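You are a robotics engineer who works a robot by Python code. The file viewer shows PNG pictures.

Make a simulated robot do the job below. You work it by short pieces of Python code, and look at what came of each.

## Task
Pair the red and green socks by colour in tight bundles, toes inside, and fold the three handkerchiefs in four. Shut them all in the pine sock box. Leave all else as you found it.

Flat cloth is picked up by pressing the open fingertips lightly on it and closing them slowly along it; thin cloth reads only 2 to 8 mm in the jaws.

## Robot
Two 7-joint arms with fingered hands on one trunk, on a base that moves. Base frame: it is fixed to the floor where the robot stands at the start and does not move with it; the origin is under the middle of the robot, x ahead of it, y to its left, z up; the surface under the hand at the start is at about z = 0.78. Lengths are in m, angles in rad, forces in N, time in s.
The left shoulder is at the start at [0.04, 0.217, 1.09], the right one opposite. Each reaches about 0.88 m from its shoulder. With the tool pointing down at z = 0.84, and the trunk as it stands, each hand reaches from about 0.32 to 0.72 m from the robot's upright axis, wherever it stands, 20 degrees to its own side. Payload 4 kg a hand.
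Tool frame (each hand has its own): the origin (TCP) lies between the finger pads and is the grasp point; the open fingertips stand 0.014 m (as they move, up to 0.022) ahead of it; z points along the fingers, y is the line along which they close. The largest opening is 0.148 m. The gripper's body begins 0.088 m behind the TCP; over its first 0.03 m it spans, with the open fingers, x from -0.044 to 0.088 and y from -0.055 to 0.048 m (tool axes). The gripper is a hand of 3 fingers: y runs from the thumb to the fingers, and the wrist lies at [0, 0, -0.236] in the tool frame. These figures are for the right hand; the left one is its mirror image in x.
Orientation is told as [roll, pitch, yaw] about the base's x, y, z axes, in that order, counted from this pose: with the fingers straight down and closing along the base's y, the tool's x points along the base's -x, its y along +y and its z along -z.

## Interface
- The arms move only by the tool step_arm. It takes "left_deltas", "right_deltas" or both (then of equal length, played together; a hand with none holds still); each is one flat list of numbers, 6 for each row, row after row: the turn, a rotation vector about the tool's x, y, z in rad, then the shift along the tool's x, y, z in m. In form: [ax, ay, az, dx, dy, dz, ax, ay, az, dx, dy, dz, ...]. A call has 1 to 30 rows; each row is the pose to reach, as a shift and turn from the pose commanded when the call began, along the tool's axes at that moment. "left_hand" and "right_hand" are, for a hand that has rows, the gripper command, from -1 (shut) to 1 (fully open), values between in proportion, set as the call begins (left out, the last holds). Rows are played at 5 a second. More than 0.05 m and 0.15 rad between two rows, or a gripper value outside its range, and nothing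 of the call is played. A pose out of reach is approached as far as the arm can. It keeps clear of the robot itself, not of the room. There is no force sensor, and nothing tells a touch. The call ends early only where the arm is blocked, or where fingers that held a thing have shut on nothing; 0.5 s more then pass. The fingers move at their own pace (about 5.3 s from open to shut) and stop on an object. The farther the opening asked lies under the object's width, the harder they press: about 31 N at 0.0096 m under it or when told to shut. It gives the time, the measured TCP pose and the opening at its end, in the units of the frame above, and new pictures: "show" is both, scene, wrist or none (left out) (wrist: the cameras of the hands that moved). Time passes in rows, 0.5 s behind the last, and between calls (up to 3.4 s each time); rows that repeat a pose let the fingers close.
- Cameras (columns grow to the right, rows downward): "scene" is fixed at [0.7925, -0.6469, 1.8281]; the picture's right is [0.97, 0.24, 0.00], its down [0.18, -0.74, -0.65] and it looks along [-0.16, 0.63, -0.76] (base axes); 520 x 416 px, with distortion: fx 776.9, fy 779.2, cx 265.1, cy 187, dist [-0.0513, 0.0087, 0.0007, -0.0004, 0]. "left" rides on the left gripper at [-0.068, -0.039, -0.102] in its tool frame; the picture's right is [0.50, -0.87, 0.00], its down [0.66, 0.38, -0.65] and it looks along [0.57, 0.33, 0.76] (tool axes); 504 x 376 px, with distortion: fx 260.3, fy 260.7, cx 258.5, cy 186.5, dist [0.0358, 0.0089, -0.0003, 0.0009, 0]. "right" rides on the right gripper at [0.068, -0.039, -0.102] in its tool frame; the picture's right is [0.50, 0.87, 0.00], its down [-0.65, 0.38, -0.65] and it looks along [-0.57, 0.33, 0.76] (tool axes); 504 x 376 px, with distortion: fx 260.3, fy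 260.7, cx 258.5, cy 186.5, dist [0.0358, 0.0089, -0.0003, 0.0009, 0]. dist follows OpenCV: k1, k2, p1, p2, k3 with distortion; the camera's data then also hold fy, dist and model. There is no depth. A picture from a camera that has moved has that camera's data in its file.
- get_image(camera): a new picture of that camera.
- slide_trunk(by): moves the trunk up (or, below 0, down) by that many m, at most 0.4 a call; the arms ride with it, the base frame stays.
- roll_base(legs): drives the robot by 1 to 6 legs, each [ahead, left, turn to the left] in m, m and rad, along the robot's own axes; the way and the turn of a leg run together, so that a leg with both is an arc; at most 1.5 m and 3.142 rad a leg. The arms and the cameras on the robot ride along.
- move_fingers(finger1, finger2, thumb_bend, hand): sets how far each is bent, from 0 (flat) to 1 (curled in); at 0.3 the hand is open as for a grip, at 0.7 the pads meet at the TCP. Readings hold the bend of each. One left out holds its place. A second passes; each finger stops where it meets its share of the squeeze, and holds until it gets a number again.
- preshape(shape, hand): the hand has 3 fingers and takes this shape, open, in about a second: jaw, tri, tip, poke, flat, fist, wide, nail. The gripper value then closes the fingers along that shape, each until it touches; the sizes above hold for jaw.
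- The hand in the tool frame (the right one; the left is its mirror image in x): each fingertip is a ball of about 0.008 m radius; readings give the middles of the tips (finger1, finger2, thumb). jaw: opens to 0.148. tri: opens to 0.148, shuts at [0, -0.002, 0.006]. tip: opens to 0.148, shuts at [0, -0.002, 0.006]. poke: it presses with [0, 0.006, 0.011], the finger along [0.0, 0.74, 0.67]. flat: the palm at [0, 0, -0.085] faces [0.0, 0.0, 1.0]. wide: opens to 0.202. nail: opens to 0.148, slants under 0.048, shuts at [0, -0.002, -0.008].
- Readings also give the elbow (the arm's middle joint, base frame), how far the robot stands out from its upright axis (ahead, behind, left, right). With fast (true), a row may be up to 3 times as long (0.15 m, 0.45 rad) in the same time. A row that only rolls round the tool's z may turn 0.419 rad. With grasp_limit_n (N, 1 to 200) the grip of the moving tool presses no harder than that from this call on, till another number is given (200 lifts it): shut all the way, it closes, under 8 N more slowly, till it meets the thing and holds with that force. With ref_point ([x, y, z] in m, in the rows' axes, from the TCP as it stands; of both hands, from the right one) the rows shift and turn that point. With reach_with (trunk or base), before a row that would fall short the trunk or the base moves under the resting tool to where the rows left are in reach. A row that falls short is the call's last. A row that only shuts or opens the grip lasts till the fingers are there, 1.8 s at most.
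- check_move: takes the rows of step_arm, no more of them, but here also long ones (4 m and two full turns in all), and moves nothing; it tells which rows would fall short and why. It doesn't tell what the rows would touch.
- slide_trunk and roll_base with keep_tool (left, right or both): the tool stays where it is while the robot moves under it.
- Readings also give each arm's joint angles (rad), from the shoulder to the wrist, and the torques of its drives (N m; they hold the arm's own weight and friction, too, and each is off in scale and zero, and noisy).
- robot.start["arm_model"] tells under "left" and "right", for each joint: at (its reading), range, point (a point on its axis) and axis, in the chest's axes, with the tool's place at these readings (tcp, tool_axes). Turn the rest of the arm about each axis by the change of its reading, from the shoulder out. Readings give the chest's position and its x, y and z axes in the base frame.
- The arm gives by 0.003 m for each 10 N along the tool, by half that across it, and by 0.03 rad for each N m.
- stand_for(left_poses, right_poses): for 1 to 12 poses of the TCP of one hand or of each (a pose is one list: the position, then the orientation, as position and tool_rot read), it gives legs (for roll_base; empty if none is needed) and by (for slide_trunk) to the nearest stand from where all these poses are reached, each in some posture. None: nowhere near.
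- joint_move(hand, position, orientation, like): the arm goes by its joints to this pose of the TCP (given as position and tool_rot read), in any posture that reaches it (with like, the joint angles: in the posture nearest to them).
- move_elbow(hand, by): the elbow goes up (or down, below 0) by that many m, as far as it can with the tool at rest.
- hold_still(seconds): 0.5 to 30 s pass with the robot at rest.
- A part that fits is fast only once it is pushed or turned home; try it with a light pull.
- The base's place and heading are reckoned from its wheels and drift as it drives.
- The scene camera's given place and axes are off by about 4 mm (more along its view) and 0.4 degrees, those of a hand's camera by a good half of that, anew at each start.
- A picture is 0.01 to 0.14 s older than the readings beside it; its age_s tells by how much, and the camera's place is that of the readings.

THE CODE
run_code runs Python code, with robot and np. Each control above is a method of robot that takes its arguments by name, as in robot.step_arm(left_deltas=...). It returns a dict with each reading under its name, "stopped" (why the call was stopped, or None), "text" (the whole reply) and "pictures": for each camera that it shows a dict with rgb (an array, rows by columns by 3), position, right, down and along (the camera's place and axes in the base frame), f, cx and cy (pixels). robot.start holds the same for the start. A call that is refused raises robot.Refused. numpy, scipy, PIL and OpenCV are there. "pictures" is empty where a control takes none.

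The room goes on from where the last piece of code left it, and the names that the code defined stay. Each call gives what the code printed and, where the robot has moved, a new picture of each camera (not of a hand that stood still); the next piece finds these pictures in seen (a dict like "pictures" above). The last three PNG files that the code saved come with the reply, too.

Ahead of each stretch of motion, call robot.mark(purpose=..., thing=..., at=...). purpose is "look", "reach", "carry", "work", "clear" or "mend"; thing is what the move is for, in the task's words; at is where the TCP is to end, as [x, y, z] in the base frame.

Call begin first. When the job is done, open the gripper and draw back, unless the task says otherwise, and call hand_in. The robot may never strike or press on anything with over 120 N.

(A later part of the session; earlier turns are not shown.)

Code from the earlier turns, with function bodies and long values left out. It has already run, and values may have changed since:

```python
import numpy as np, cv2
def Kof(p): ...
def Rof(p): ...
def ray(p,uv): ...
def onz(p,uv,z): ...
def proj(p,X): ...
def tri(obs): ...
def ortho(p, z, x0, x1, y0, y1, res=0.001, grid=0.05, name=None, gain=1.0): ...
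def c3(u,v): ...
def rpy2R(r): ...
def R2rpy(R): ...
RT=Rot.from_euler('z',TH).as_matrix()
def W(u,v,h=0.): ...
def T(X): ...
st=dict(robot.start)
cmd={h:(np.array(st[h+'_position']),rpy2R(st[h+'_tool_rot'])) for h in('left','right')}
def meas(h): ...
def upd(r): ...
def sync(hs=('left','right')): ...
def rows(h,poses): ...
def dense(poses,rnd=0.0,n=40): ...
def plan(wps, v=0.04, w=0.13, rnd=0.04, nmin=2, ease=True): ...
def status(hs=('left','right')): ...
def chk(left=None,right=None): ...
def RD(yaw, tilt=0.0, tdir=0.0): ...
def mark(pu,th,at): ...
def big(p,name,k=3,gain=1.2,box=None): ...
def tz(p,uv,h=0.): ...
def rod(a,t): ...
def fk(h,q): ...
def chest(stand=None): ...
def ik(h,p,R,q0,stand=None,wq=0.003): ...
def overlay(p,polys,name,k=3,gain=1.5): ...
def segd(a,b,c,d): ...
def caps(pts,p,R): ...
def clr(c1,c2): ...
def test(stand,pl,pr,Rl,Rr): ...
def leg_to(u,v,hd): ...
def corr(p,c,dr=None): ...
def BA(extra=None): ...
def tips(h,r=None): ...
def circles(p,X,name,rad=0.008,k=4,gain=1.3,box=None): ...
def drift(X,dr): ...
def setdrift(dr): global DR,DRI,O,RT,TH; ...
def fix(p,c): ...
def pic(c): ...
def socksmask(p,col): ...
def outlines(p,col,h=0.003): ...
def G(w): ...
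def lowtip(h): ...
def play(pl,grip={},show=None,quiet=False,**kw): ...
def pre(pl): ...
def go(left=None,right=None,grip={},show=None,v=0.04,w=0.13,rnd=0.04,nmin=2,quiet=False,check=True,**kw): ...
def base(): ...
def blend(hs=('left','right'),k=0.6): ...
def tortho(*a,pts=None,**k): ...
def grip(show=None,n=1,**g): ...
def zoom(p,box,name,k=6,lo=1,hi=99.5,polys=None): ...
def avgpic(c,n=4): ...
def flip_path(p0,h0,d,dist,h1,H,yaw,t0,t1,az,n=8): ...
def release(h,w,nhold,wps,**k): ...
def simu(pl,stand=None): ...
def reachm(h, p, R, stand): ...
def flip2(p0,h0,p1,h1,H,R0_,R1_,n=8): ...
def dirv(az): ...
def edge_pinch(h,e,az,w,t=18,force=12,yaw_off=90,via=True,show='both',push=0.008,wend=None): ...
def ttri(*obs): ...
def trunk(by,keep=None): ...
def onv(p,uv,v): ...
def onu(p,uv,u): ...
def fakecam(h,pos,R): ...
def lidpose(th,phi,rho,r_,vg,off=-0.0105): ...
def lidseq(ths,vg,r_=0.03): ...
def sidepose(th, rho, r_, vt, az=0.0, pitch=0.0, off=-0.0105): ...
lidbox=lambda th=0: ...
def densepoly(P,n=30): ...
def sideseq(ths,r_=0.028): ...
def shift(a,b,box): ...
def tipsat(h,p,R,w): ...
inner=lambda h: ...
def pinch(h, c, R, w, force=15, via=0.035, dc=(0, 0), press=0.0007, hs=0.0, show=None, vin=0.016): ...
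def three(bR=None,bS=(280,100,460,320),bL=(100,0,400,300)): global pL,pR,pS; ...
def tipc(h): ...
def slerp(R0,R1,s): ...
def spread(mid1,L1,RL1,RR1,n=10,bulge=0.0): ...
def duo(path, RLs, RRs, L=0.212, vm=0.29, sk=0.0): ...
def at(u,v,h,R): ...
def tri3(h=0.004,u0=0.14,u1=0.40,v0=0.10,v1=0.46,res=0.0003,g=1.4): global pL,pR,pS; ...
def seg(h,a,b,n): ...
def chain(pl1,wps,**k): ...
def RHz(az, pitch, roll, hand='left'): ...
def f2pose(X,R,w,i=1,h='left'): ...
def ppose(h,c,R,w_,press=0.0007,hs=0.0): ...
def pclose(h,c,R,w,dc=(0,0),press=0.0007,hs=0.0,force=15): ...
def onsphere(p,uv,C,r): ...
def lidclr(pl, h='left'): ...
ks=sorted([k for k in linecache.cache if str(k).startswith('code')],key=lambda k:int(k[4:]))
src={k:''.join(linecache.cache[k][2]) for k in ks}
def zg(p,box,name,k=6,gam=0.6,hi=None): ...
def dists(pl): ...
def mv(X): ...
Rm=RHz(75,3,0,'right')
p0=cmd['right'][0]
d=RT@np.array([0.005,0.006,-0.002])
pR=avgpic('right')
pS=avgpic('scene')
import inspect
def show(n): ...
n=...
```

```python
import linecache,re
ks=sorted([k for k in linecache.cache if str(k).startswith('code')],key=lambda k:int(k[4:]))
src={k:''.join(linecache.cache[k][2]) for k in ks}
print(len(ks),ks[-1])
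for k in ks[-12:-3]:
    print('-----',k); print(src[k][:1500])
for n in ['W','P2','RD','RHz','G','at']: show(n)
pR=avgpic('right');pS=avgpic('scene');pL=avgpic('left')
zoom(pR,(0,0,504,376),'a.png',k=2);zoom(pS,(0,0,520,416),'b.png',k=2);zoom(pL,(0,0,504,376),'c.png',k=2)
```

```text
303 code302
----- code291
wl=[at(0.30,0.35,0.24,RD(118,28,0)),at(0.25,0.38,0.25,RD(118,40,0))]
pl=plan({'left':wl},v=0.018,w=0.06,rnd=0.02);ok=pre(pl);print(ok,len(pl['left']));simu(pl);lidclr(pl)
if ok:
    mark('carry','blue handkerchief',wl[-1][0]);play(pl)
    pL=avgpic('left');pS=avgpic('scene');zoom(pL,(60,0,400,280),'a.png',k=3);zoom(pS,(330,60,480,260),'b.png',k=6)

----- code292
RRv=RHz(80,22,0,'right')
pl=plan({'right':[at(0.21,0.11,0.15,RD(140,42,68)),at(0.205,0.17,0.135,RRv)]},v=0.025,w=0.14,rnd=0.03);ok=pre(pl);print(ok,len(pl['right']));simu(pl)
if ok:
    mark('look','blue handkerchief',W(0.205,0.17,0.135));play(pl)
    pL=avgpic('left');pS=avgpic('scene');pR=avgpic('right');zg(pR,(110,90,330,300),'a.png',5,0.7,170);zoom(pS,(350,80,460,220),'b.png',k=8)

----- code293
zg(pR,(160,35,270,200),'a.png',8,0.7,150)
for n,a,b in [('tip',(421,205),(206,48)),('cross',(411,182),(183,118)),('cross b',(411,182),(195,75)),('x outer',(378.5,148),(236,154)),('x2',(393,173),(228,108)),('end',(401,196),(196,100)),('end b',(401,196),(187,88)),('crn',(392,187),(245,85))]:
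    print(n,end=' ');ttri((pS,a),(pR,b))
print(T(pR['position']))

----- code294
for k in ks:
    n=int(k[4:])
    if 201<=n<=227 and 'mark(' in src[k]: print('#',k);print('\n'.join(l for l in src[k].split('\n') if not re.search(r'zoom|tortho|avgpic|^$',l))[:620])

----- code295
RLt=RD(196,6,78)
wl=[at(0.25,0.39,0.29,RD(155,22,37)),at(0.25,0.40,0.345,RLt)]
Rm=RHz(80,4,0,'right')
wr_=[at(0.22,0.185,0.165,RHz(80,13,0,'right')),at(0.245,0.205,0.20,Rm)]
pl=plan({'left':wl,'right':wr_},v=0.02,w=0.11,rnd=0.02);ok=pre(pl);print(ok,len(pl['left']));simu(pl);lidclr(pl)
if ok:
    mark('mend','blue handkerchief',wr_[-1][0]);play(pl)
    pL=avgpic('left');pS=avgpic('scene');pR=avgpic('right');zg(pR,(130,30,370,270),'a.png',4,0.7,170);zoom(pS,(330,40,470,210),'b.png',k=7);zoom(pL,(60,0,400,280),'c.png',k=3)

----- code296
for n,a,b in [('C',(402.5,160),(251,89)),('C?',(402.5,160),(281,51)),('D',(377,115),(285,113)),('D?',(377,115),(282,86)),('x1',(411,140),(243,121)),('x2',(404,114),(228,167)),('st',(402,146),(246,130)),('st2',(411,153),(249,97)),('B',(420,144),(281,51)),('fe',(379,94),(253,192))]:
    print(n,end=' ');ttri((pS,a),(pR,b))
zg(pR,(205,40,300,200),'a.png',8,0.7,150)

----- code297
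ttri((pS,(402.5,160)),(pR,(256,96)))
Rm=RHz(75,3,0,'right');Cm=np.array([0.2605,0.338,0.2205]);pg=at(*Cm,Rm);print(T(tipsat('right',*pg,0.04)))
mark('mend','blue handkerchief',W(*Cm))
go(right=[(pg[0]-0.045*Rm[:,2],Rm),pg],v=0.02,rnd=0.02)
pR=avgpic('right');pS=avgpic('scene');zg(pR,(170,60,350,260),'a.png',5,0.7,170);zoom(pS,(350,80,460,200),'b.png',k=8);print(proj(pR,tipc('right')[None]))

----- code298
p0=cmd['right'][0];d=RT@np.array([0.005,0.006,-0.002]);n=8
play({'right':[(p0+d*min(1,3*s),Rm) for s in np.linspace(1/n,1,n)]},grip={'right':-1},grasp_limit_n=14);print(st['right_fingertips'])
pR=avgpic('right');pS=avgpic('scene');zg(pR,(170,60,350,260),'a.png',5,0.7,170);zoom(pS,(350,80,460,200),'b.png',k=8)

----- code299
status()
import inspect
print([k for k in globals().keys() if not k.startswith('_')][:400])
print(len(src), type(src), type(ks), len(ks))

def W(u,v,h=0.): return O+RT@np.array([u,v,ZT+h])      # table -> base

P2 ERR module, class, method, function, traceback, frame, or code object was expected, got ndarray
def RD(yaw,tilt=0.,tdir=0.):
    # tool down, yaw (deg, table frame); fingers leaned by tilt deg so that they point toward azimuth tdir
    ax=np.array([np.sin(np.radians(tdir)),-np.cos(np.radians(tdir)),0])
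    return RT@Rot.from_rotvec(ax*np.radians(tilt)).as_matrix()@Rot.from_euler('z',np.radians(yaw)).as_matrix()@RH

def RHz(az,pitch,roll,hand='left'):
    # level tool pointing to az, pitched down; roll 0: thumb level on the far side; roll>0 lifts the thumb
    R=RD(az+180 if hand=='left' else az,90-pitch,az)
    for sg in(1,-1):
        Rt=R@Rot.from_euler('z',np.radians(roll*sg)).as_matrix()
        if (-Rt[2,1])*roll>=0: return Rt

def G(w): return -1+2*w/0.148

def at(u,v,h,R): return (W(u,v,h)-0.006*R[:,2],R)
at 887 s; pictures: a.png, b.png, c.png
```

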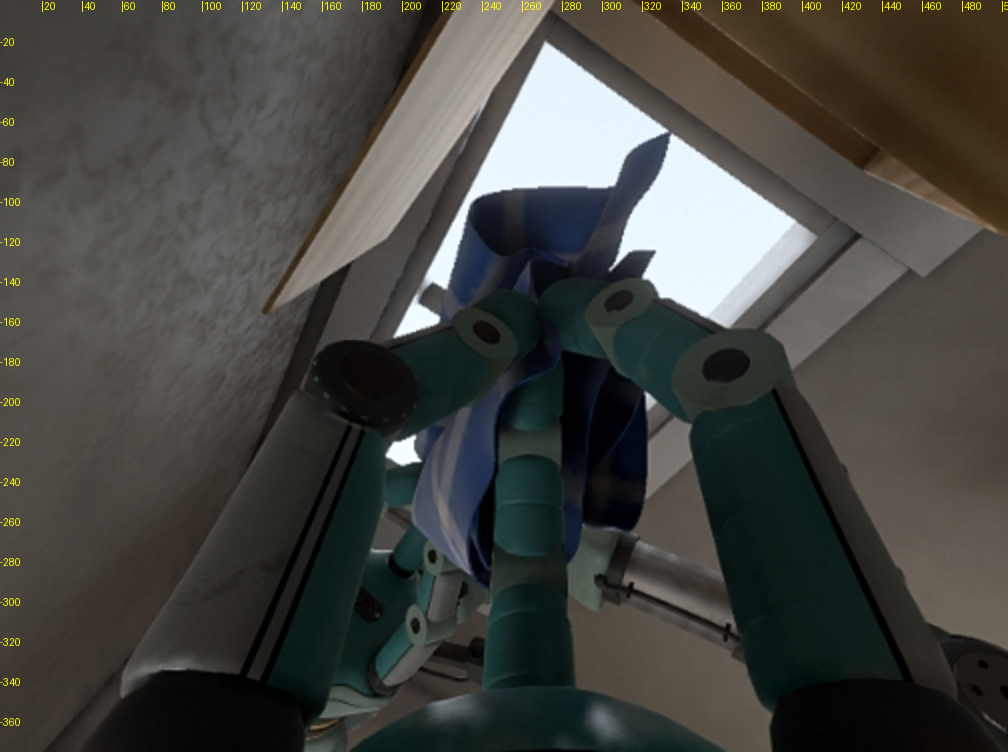

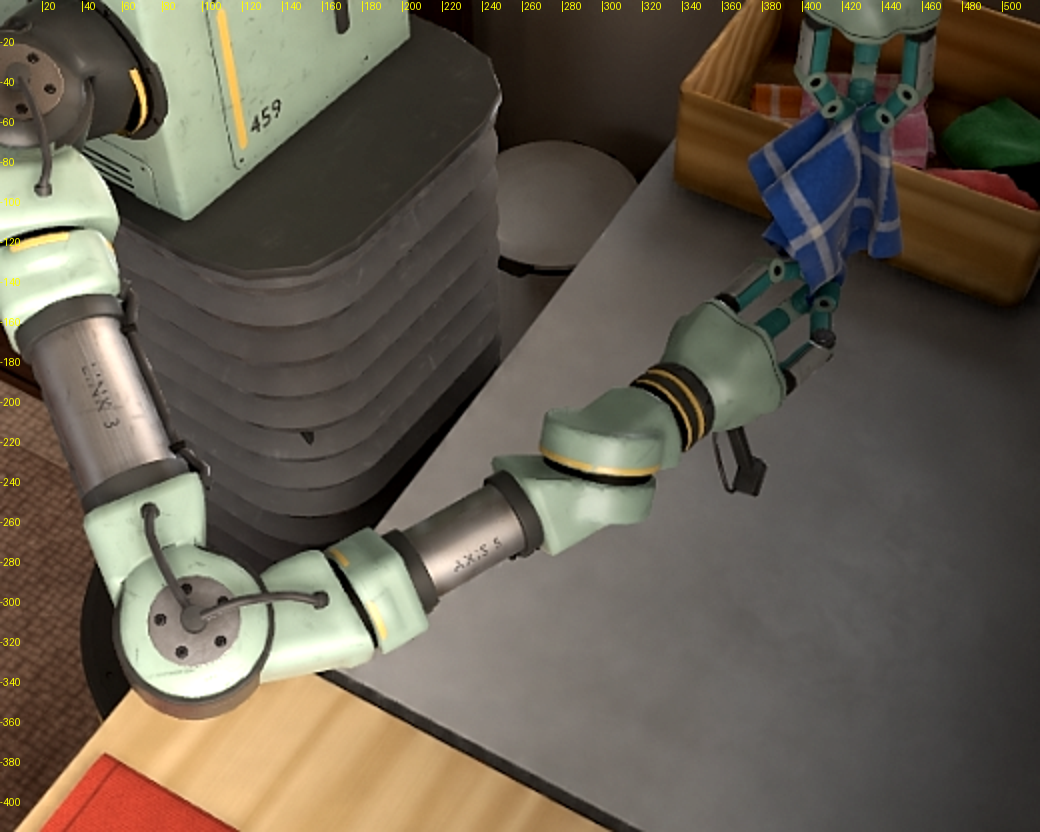

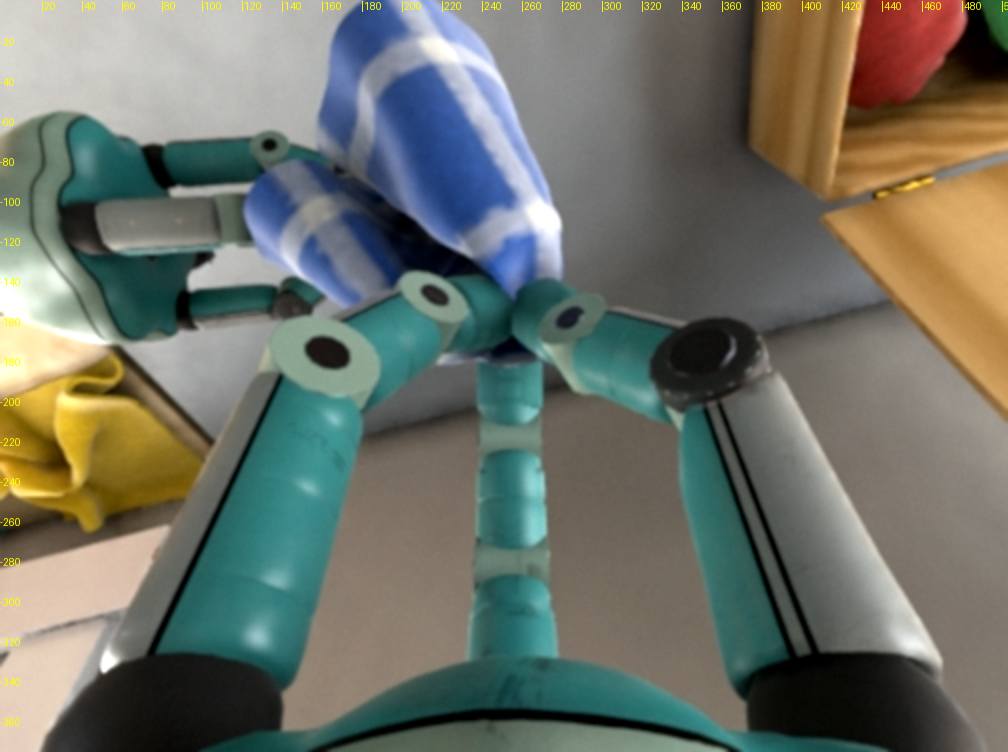

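```python
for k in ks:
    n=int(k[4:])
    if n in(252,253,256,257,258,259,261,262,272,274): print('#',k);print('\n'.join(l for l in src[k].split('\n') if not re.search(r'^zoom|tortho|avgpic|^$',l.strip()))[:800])
print(np.array(st['left_joint angles']).round(2))
```

```text
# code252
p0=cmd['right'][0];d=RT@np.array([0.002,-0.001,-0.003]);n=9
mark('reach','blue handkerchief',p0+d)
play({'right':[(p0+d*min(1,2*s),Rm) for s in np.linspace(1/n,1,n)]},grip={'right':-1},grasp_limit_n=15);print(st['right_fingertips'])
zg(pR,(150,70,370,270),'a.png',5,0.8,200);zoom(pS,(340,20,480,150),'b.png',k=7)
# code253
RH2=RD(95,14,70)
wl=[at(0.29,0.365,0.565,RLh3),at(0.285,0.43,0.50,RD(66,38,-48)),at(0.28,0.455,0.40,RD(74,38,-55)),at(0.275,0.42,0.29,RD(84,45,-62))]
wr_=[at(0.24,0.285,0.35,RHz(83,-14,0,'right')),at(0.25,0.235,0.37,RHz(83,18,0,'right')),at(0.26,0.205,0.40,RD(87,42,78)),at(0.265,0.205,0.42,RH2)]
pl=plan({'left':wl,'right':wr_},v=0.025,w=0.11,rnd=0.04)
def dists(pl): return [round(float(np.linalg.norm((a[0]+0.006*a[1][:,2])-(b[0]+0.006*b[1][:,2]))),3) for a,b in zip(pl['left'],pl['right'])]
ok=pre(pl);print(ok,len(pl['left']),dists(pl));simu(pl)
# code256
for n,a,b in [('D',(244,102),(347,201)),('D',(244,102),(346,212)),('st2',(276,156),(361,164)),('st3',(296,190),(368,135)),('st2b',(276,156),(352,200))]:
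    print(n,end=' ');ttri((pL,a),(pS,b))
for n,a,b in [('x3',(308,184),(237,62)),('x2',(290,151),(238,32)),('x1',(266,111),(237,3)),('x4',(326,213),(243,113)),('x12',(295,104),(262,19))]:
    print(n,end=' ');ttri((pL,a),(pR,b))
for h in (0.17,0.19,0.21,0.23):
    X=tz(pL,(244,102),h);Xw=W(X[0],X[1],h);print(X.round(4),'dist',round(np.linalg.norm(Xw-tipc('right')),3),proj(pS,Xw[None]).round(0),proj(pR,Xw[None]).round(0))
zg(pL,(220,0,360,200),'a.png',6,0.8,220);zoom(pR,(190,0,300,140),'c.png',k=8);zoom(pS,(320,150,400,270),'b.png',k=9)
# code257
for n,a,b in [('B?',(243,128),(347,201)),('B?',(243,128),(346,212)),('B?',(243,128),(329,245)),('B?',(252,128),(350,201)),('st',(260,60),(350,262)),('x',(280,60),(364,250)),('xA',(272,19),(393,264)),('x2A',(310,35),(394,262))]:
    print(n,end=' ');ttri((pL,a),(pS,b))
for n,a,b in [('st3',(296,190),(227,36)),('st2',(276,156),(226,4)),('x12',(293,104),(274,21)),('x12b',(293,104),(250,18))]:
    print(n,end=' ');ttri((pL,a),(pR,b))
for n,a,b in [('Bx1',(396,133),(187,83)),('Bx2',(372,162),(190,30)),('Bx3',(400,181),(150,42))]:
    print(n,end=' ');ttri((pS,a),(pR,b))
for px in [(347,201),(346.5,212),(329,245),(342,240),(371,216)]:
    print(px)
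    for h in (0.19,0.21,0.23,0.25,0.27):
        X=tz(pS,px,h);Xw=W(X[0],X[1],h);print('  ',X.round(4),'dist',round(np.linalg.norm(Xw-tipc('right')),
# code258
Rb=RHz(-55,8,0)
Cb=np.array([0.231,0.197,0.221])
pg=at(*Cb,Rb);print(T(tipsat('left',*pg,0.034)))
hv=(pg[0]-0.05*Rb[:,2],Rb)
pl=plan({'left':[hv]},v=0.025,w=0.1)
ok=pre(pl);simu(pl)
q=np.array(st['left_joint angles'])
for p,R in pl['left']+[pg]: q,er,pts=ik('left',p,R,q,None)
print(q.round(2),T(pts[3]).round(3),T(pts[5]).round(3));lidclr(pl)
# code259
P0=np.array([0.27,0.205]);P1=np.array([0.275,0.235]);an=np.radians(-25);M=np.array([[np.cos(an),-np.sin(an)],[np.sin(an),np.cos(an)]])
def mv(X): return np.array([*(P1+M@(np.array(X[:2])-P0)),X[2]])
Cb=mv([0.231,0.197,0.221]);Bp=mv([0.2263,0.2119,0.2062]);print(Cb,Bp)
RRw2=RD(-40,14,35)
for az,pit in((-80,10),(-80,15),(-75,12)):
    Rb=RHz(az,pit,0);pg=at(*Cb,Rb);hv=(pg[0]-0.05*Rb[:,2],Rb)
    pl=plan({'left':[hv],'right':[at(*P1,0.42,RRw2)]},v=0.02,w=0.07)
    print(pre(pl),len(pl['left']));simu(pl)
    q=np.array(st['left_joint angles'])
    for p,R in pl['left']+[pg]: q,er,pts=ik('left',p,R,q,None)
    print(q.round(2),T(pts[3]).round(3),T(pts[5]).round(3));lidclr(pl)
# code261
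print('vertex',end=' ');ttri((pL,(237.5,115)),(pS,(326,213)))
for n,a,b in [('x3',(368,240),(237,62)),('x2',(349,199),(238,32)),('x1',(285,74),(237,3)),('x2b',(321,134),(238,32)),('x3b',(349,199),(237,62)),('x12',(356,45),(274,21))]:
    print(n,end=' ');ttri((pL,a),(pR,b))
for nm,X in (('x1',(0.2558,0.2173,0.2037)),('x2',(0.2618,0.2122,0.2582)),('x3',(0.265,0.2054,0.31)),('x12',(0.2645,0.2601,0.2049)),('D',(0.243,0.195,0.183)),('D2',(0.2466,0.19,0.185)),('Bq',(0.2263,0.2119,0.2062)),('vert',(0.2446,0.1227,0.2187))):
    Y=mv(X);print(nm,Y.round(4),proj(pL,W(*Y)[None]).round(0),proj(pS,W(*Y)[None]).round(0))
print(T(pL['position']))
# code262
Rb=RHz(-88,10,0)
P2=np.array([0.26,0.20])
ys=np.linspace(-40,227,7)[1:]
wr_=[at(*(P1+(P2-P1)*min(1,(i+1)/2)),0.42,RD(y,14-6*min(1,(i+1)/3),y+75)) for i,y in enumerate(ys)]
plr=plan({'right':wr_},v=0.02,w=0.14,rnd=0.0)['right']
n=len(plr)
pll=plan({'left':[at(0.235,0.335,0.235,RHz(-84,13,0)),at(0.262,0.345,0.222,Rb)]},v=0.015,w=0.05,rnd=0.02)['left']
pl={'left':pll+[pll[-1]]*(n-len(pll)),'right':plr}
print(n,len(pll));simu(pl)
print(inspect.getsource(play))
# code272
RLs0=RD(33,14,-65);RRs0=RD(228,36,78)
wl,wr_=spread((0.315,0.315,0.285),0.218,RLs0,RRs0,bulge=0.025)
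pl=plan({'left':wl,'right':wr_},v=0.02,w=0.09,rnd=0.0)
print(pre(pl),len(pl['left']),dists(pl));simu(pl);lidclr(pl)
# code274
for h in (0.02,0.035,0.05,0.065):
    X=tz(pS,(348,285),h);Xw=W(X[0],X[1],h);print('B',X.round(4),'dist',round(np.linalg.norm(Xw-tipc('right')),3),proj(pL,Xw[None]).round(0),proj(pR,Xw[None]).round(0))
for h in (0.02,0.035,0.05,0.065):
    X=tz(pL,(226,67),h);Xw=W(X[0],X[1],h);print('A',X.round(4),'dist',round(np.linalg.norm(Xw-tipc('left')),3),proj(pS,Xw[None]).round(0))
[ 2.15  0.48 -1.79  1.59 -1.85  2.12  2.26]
at 887 s; pictures: none, as the robot has not moved
```

```python
wl=[at(0.255,0.385,0.355,RD(184,6,-80)),at(0.26,0.365,0.365,RD(165,22,-80)),at(0.262,0.338,0.375,RD(145,38,-80))]
wr_=[at(0.267,0.285,0.27,RHz(78,17,0,'right')),at(0.266,0.235,0.345,RD(88,48,78)),at(0.265,0.212,0.415,RD(110,20,75))]
pl=plan({'left':wl,'right':wr_},v=0.025,w=0.11,rnd=0.03)
ok=pre(pl);print(ok,len(pl['left']),dists(pl));simu(pl);lidclr(pl)
```

```text
True 16 [0.137, 0.134, 0.131, 0.13, 0.128, 0.127, 0.127, 0.128, 0.129, 0.129, 0.128, 0.128, 0.129, 0.13, 0.131, 0.132]
[(0, 0, 146), (0, 0, 143), (0, 0, 141), (0, 0, 139), (0, 0, 136), (0, 0, 132), (0, 0, 130), (0, 0, 128), (0, 0, 126), (0, 0, 124), (0, 0, 121), (0, 0, 118), (0, 0, 115), (0, 0, 114), (0, 0, 113), (0, 0, 113)]
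{'left': array([ 1.8474,  0.7543, -1.3448,  1.7143, -1.5747,  1.5521,  1.6316]), 'right': array([ 2.2721,  0.3379, -1.8965,  1.3138, -1.2551,  1.6482, -0.0303])}
[(234, 274, 0), (233, 273, 0), (231, 271, 0), (230, 269, 0), (229, 267, 0), (228, 265, 0), (225, 262, 0), (221, 259, 0), (216, 256, 0), (214, 253, 0), (212, 250, 0), (210, 247, 0), (208, 244, 0), (205, 241, 0), (202, 239, 0), (201, 238, 0)]
[ 1.85  0.75 -1.34  1.71 -1.57  1.55  1.63]
at 887 s; pictures: scene
```

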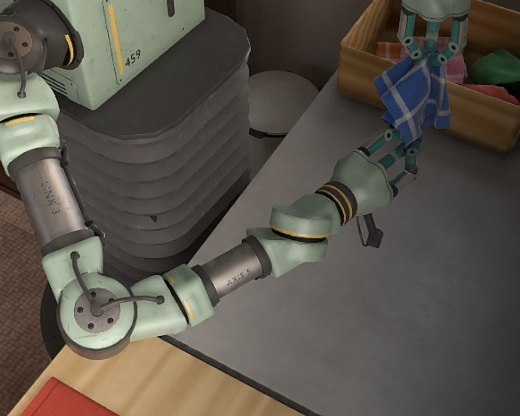

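```python
mark('mend','blue handkerchief',wr_[-1][0]);play(pl)
print(st['left_fingertips'],st['right_fingertips'])
three(bR=(60,0,460,300),bS=(300,0,520,260),bL=(80,0,420,280))
```

```text
left T [0.2617 0.3419 0.3805] err mm [0.4 0.2 0.8] rot err 0.005 w 0.0 q [1.841, 0.759, -1.339, 1.742, -1.587, 1.546, 1.658] elb [0.0969 0.7048 0.456 ]
right T [0.2645 0.2105 0.422 ] err mm [0.1 0.5 1.4] rot err 0.003 w 0.0 q [2.285, 0.353, -1.908, 1.358, -1.241, 1.613, -0.002] elb [ 0.035  -0.0562  0.596 ]
[[-0.0081, 0.0028, 0.006], [0.0098, 0.0064, 0.0074], [0.0006, -0.0068, 0.0066]] [[0.0096, 0.0066, 0.0079], [-0.0072, 0.0073, 0.0069], [-0.0001, -0.004, 0.0073]]
at 892 s; pictures: scene, right, left, a.png, b.png, c.png
```

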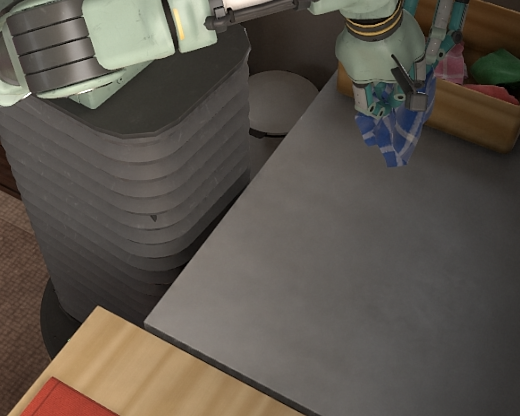

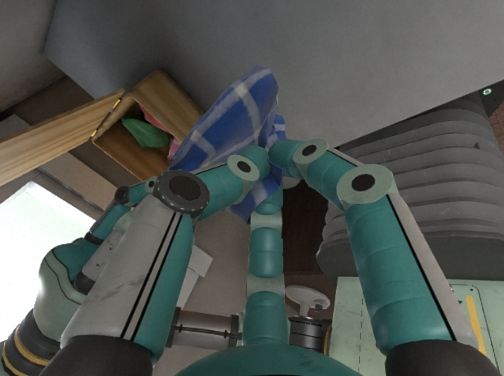

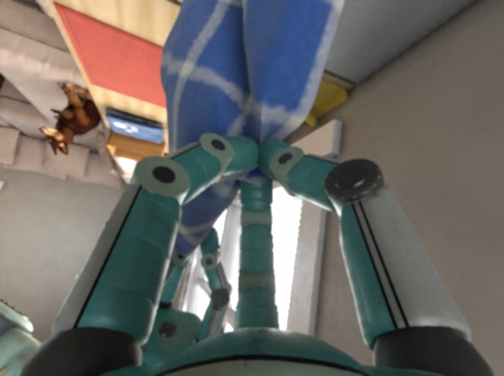

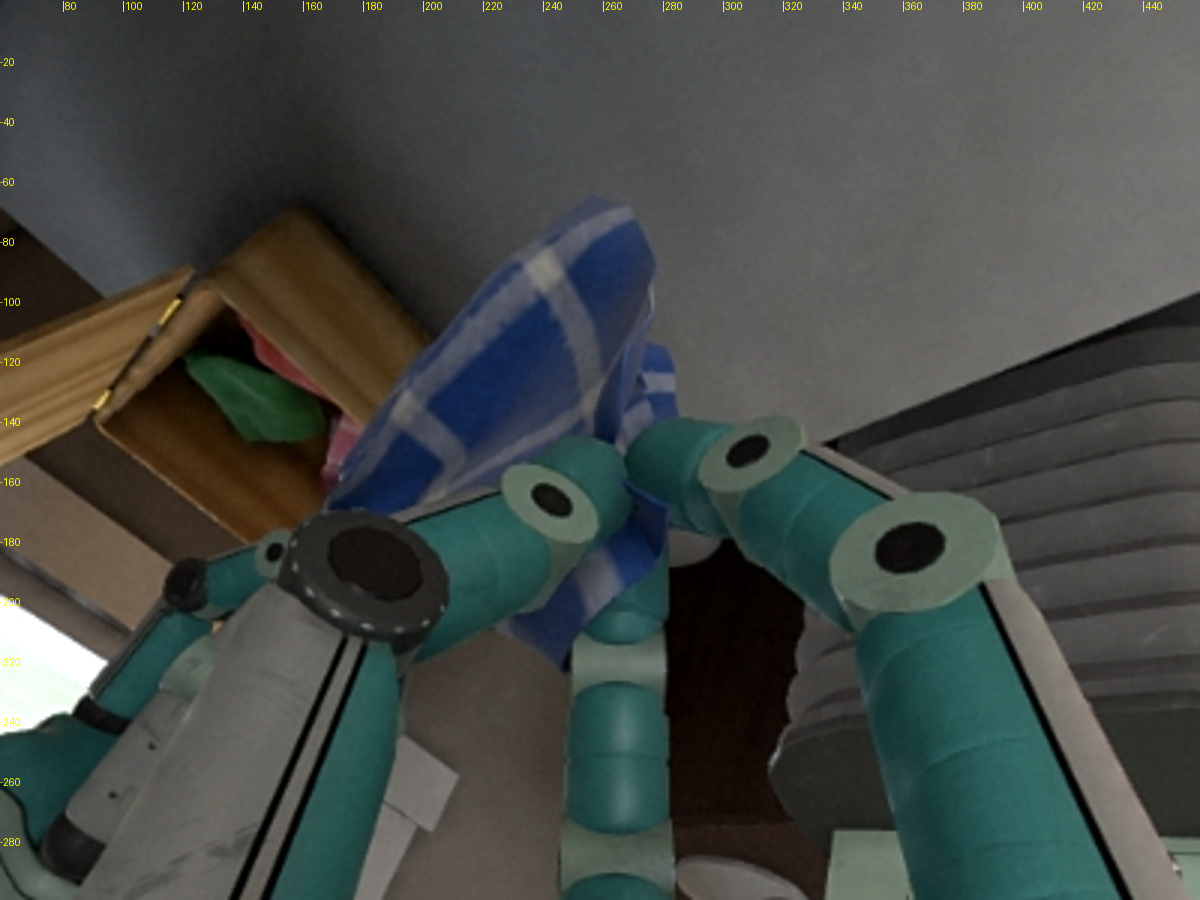

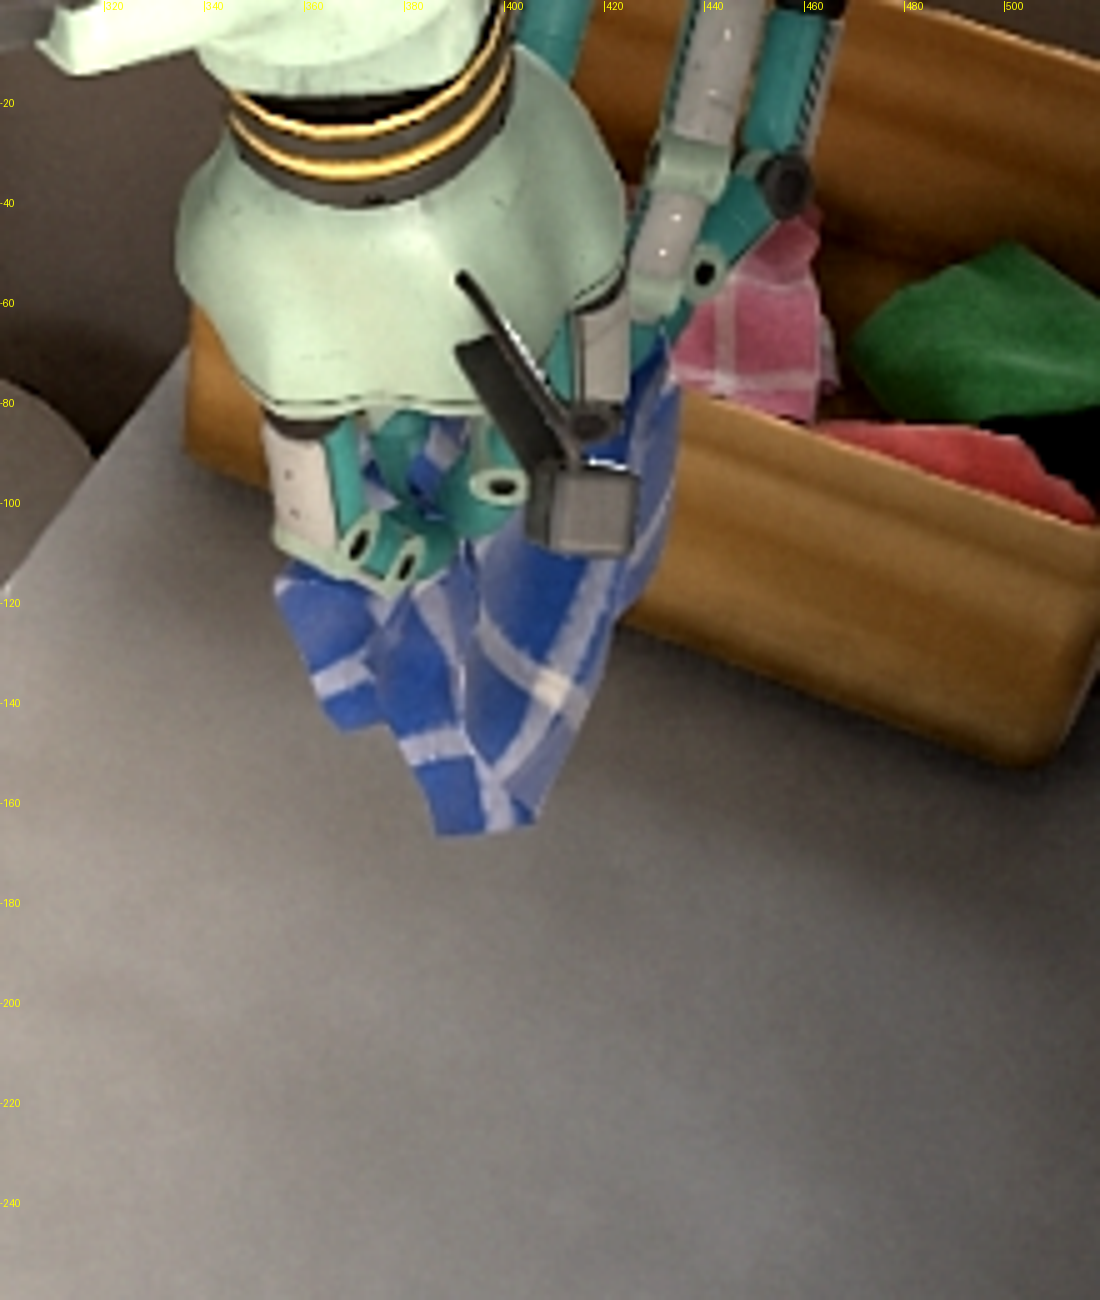

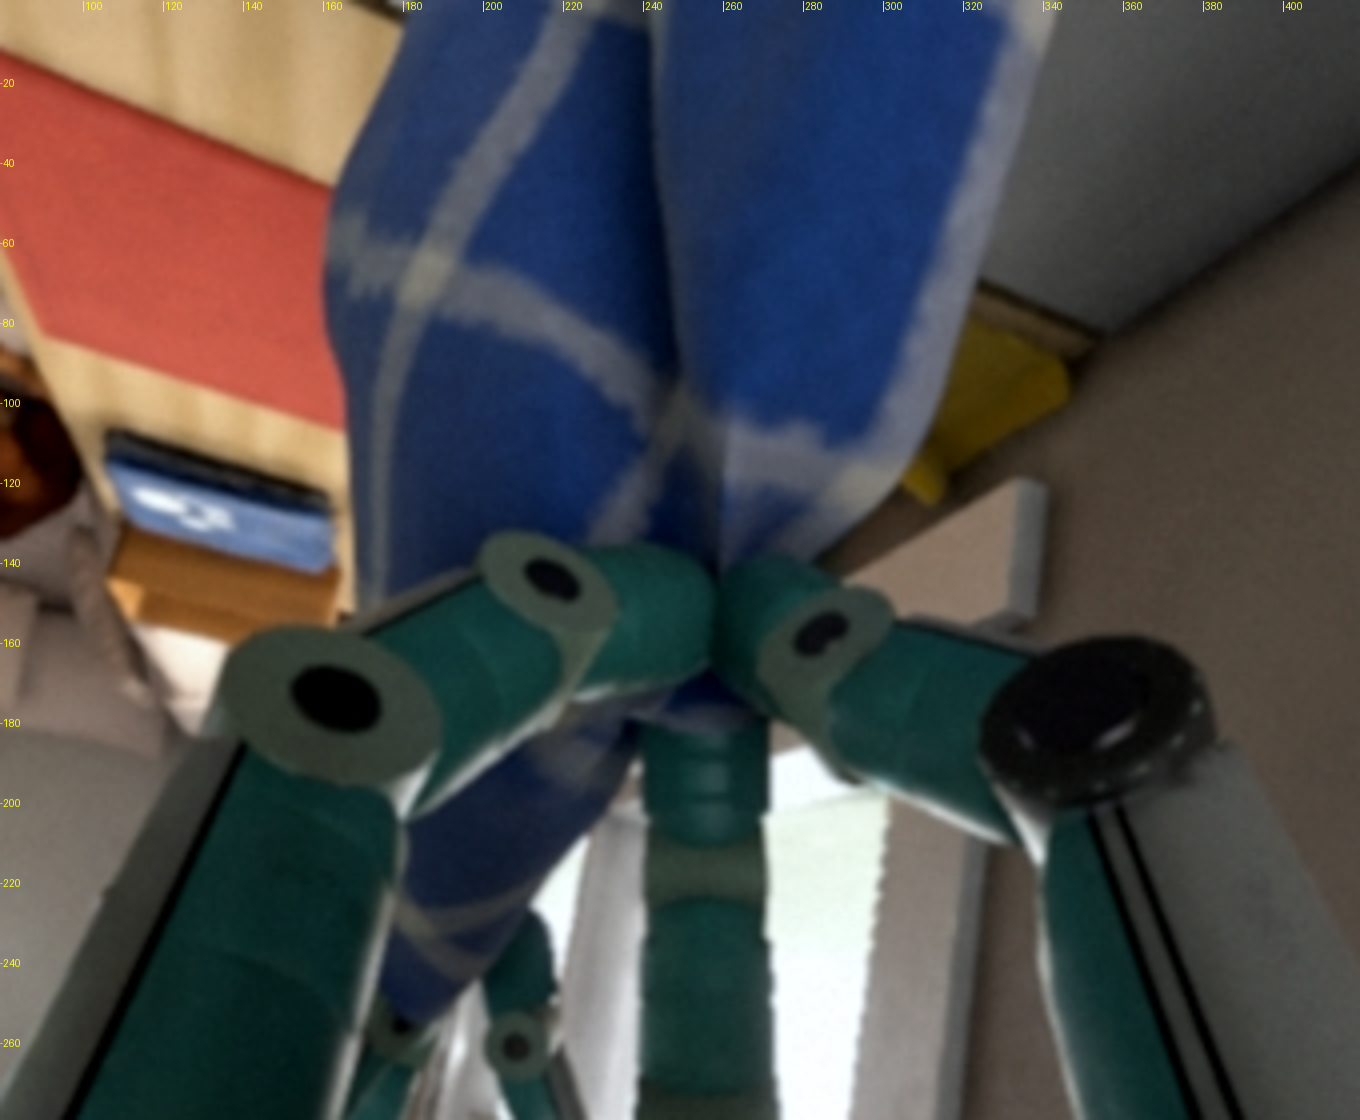

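```python
Rb=RHz(-88,10,0)
pl1={'left':seg('left',cmd['left'],at(0.262,0.325,0.335,RD(133,48,-82)),5),'right':[cmd['right']]*5}
ys=np.linspace(110,235,5)[1:]
wr_=[at(0.262,0.205,0.42,RD(y,16-2*i,75+0*i)) for i,y in enumerate(ys)]
wl=[at(0.262,0.345,0.295,RD(118,60,-85)),at(0.262,0.355,0.225,Rb)]
pl=chain(pl1,{'left':wl,'right':wr_},v=0.02,w=0.14,rnd=0.02)
ok=pre(pl);print(ok,len(pl['left']),dists(pl));simu(pl);lidclr(pl)
if ok:
    mark('reach','blue handkerchief',wl[-1][0]);play(pl,grip={'left':G(0.037)})
    three(bR=(100,0,420,260),bS=(270,60,460,330),bL=(100,0,420,280))
```

```text
True 23 [0.132, 0.133, 0.134, 0.136, 0.138, 0.142, 0.148, 0.157, 0.165, 0.173, 0.181, 0.187, 0.193, 0.199, 0.205, 0.21, 0.216, 0.222, 0.228, 0.233, 0.239, 0.244, 0.246]
[(0, 0, 115), (0, 0, 119), (0, 0, 122), (0, 0, 126), (0, 0, 130), (0, 0, 134), (0, 0, 141), (0, 0, 152), (0, 0, 162), (0, 0, 171), (0, 0, 181), (0, 0, 189), (0, 0, 197), (0, 0, 205), (0, 0, 212), (0, 0, 220), (0, 0, 228), (0, 0, 235), (0, 0, 243), (0, 0, 251), (0, 0, 259), (0, 0, 265), (0, 0, 267)]
{'left': array([ 0.876 ,  0.9076, -0.8735,  1.7238, -1.0389,  1.0297,  0.0954]), 'right': array([ 2.2723,  0.2433, -1.8827,  1.2004, -1.4283,  1.9006, -2.3198])}
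[(197, 233, 0), (192, 226, 0), (188, 220, 0), (183, 214, 0), (179, 208, 0), (177, 205, 0), (172, 199, 0), (166, 192, 0), (159, 182, 0), (153, 172, 0), (146, 162, 0), (140, 152, 0), (137, 142, 0), (133, 132, 0), (130, 122, 0), (126, 111, 0), (122, 101, 0), (117, 90, 0), (113, 80, 0), (108, 69, 0), (103, 59, 0), (99, 51, 0), (97, 47, 0)]
[ 0.88  0.91 -0.87  1.72 -1.04  1.03  0.1 ]
left T [0.2623 0.3611 0.2266] err mm [0.6 0.1 0.6] rot err 0.004 w 0.0375 q [0.883, 0.922, -0.901, 1.74, -1.016, 1.004, 0.084] elb [0.0257 0.7574 0.235 ]
right T [0.262  0.2043 0.4269] err mm [0.3 0.2 1. ] rot err 0.003 w 0.0 q [2.278, 0.257, -1.88, 1.236, -1.424, 1.883, -2.292] elb [ 0.045  -0.0222  0.599 ]
at 899 s; pictures: scene, right, left, a.png, b.png, c.png
```

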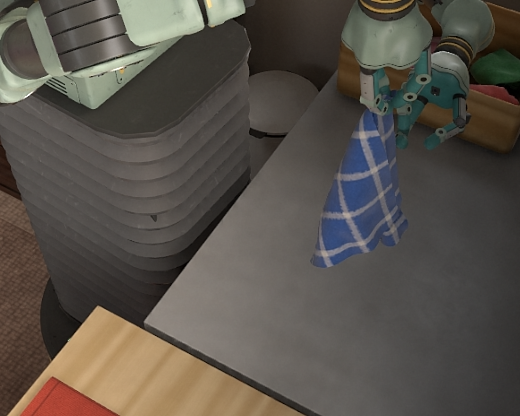

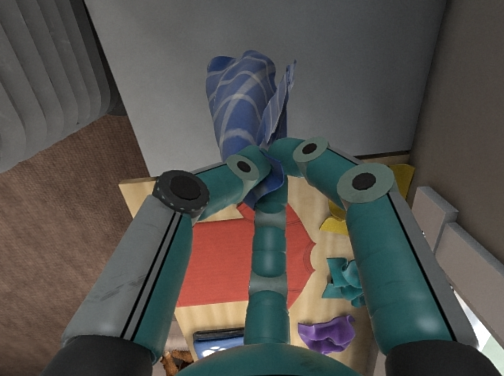

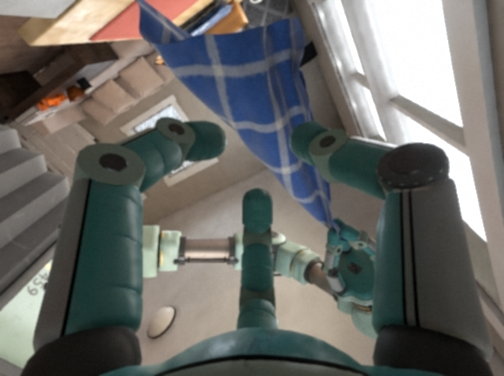

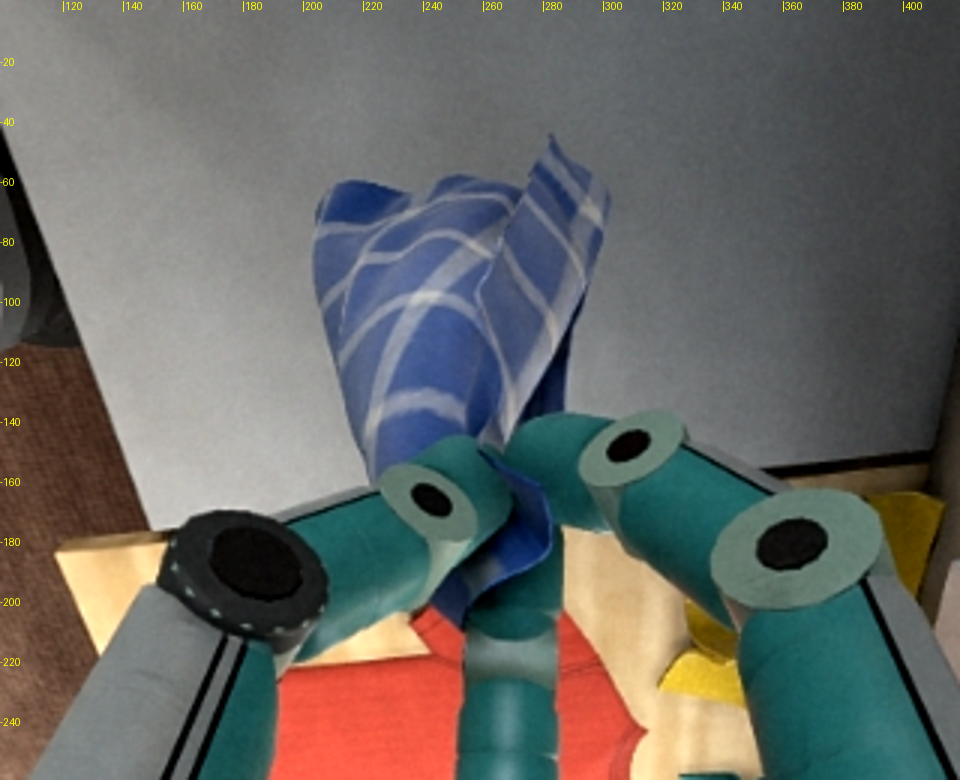

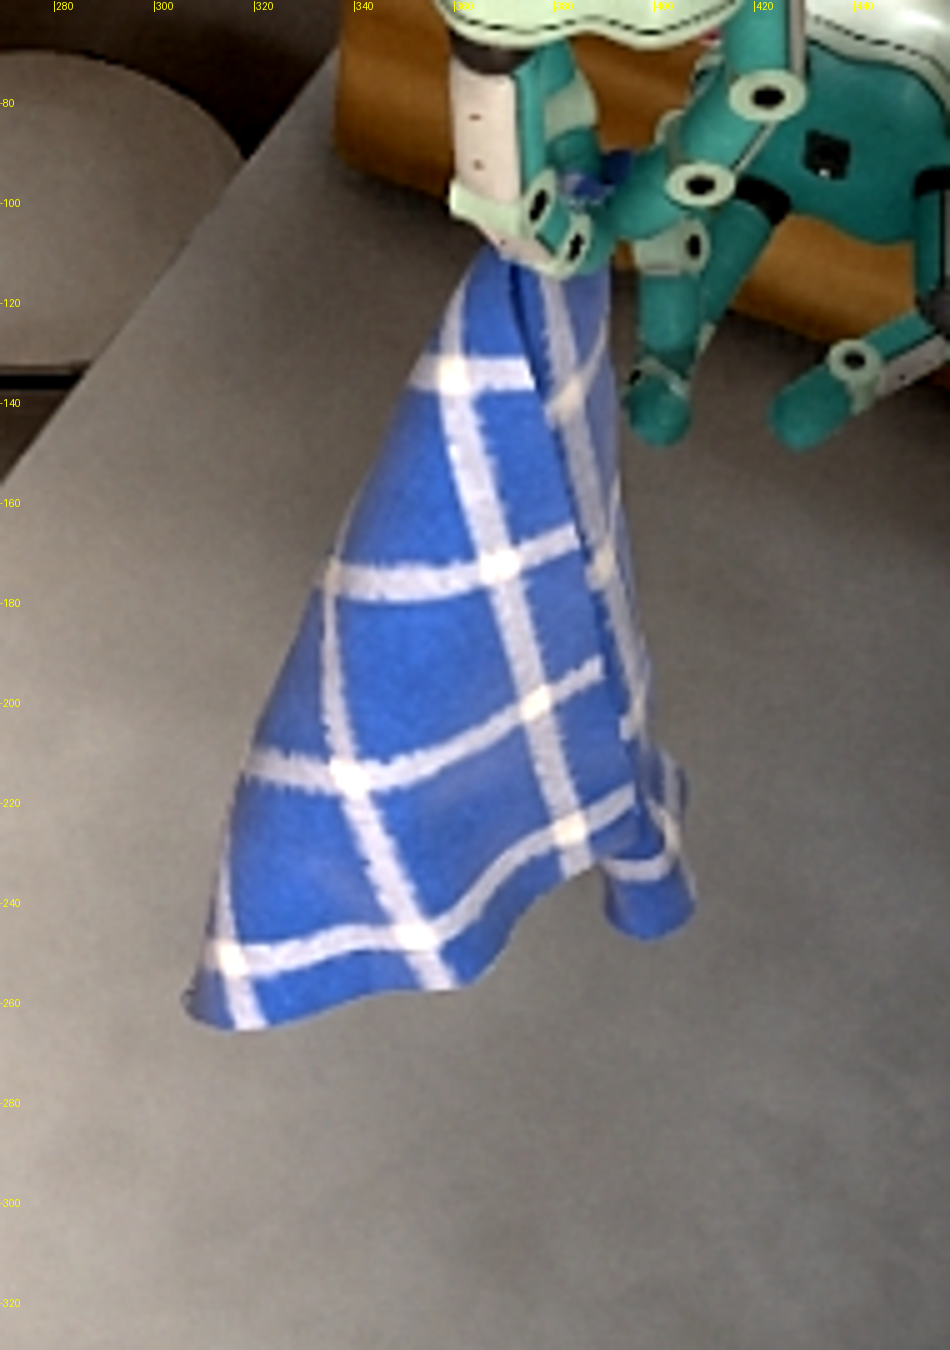

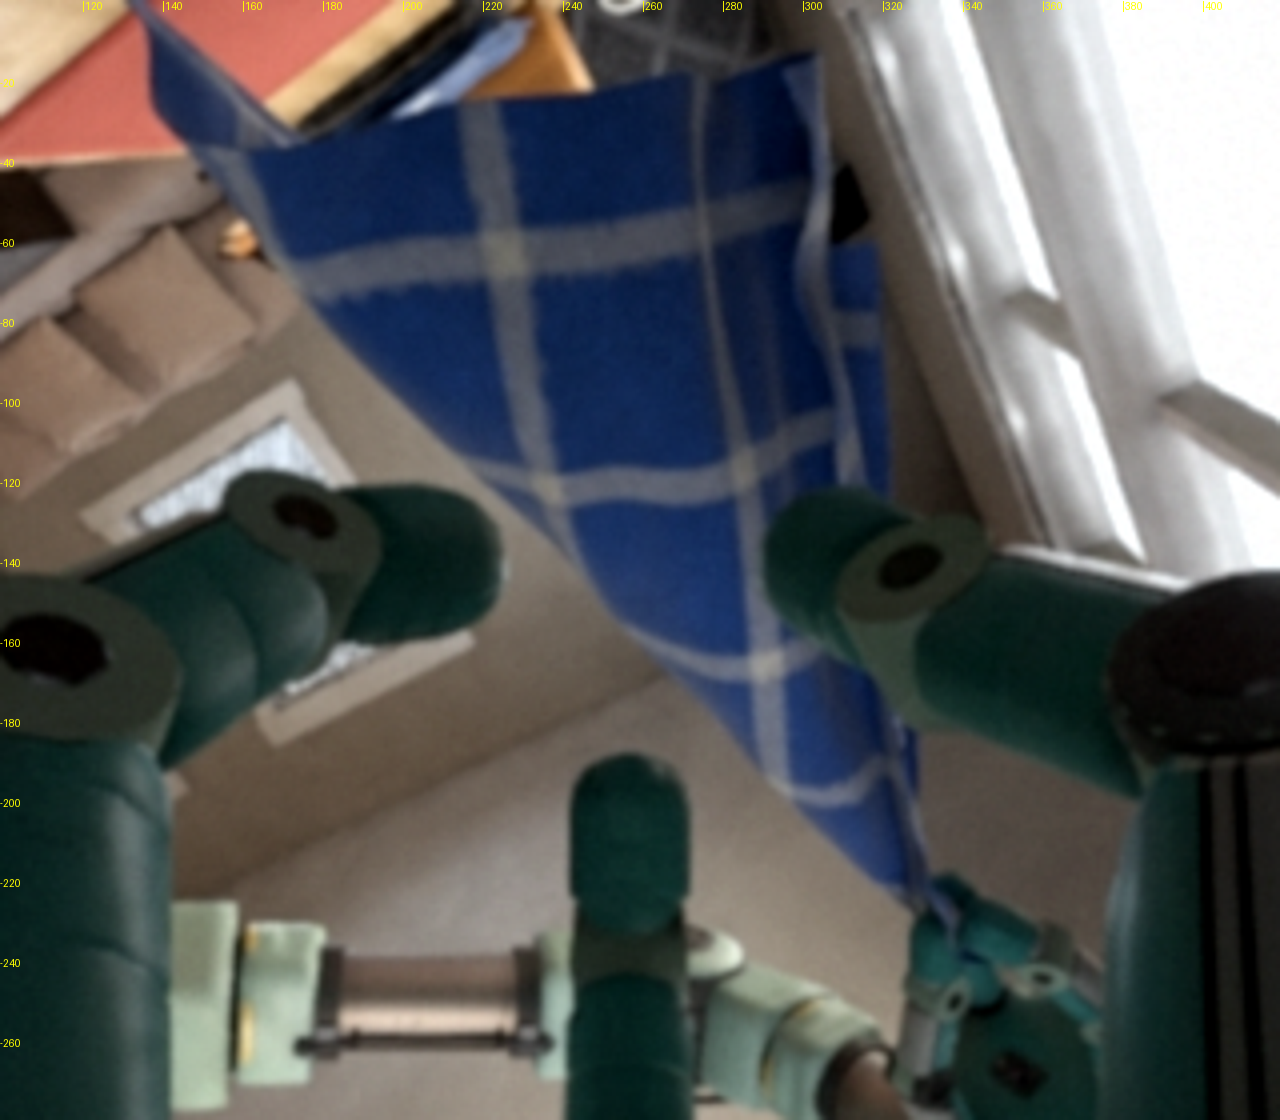

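```python
pR=avgpic('right');pS=avgpic('scene');pL=avgpic('left')
zg(pR,(190,30,320,220),'a.png',7,0.8,200);zoom(pS,(300,100,430,280),'b.png',k=7);zg(pL,(230,0,360,160),'c.png',8,0.7,170)
print(T(pR['position']),T(pL['position']))
```

```text
[0.2621 0.2666 0.5401] [0.2996 0.4746 0.177 ]
at 902 s; pictures: a.png, b.png, c.png
```

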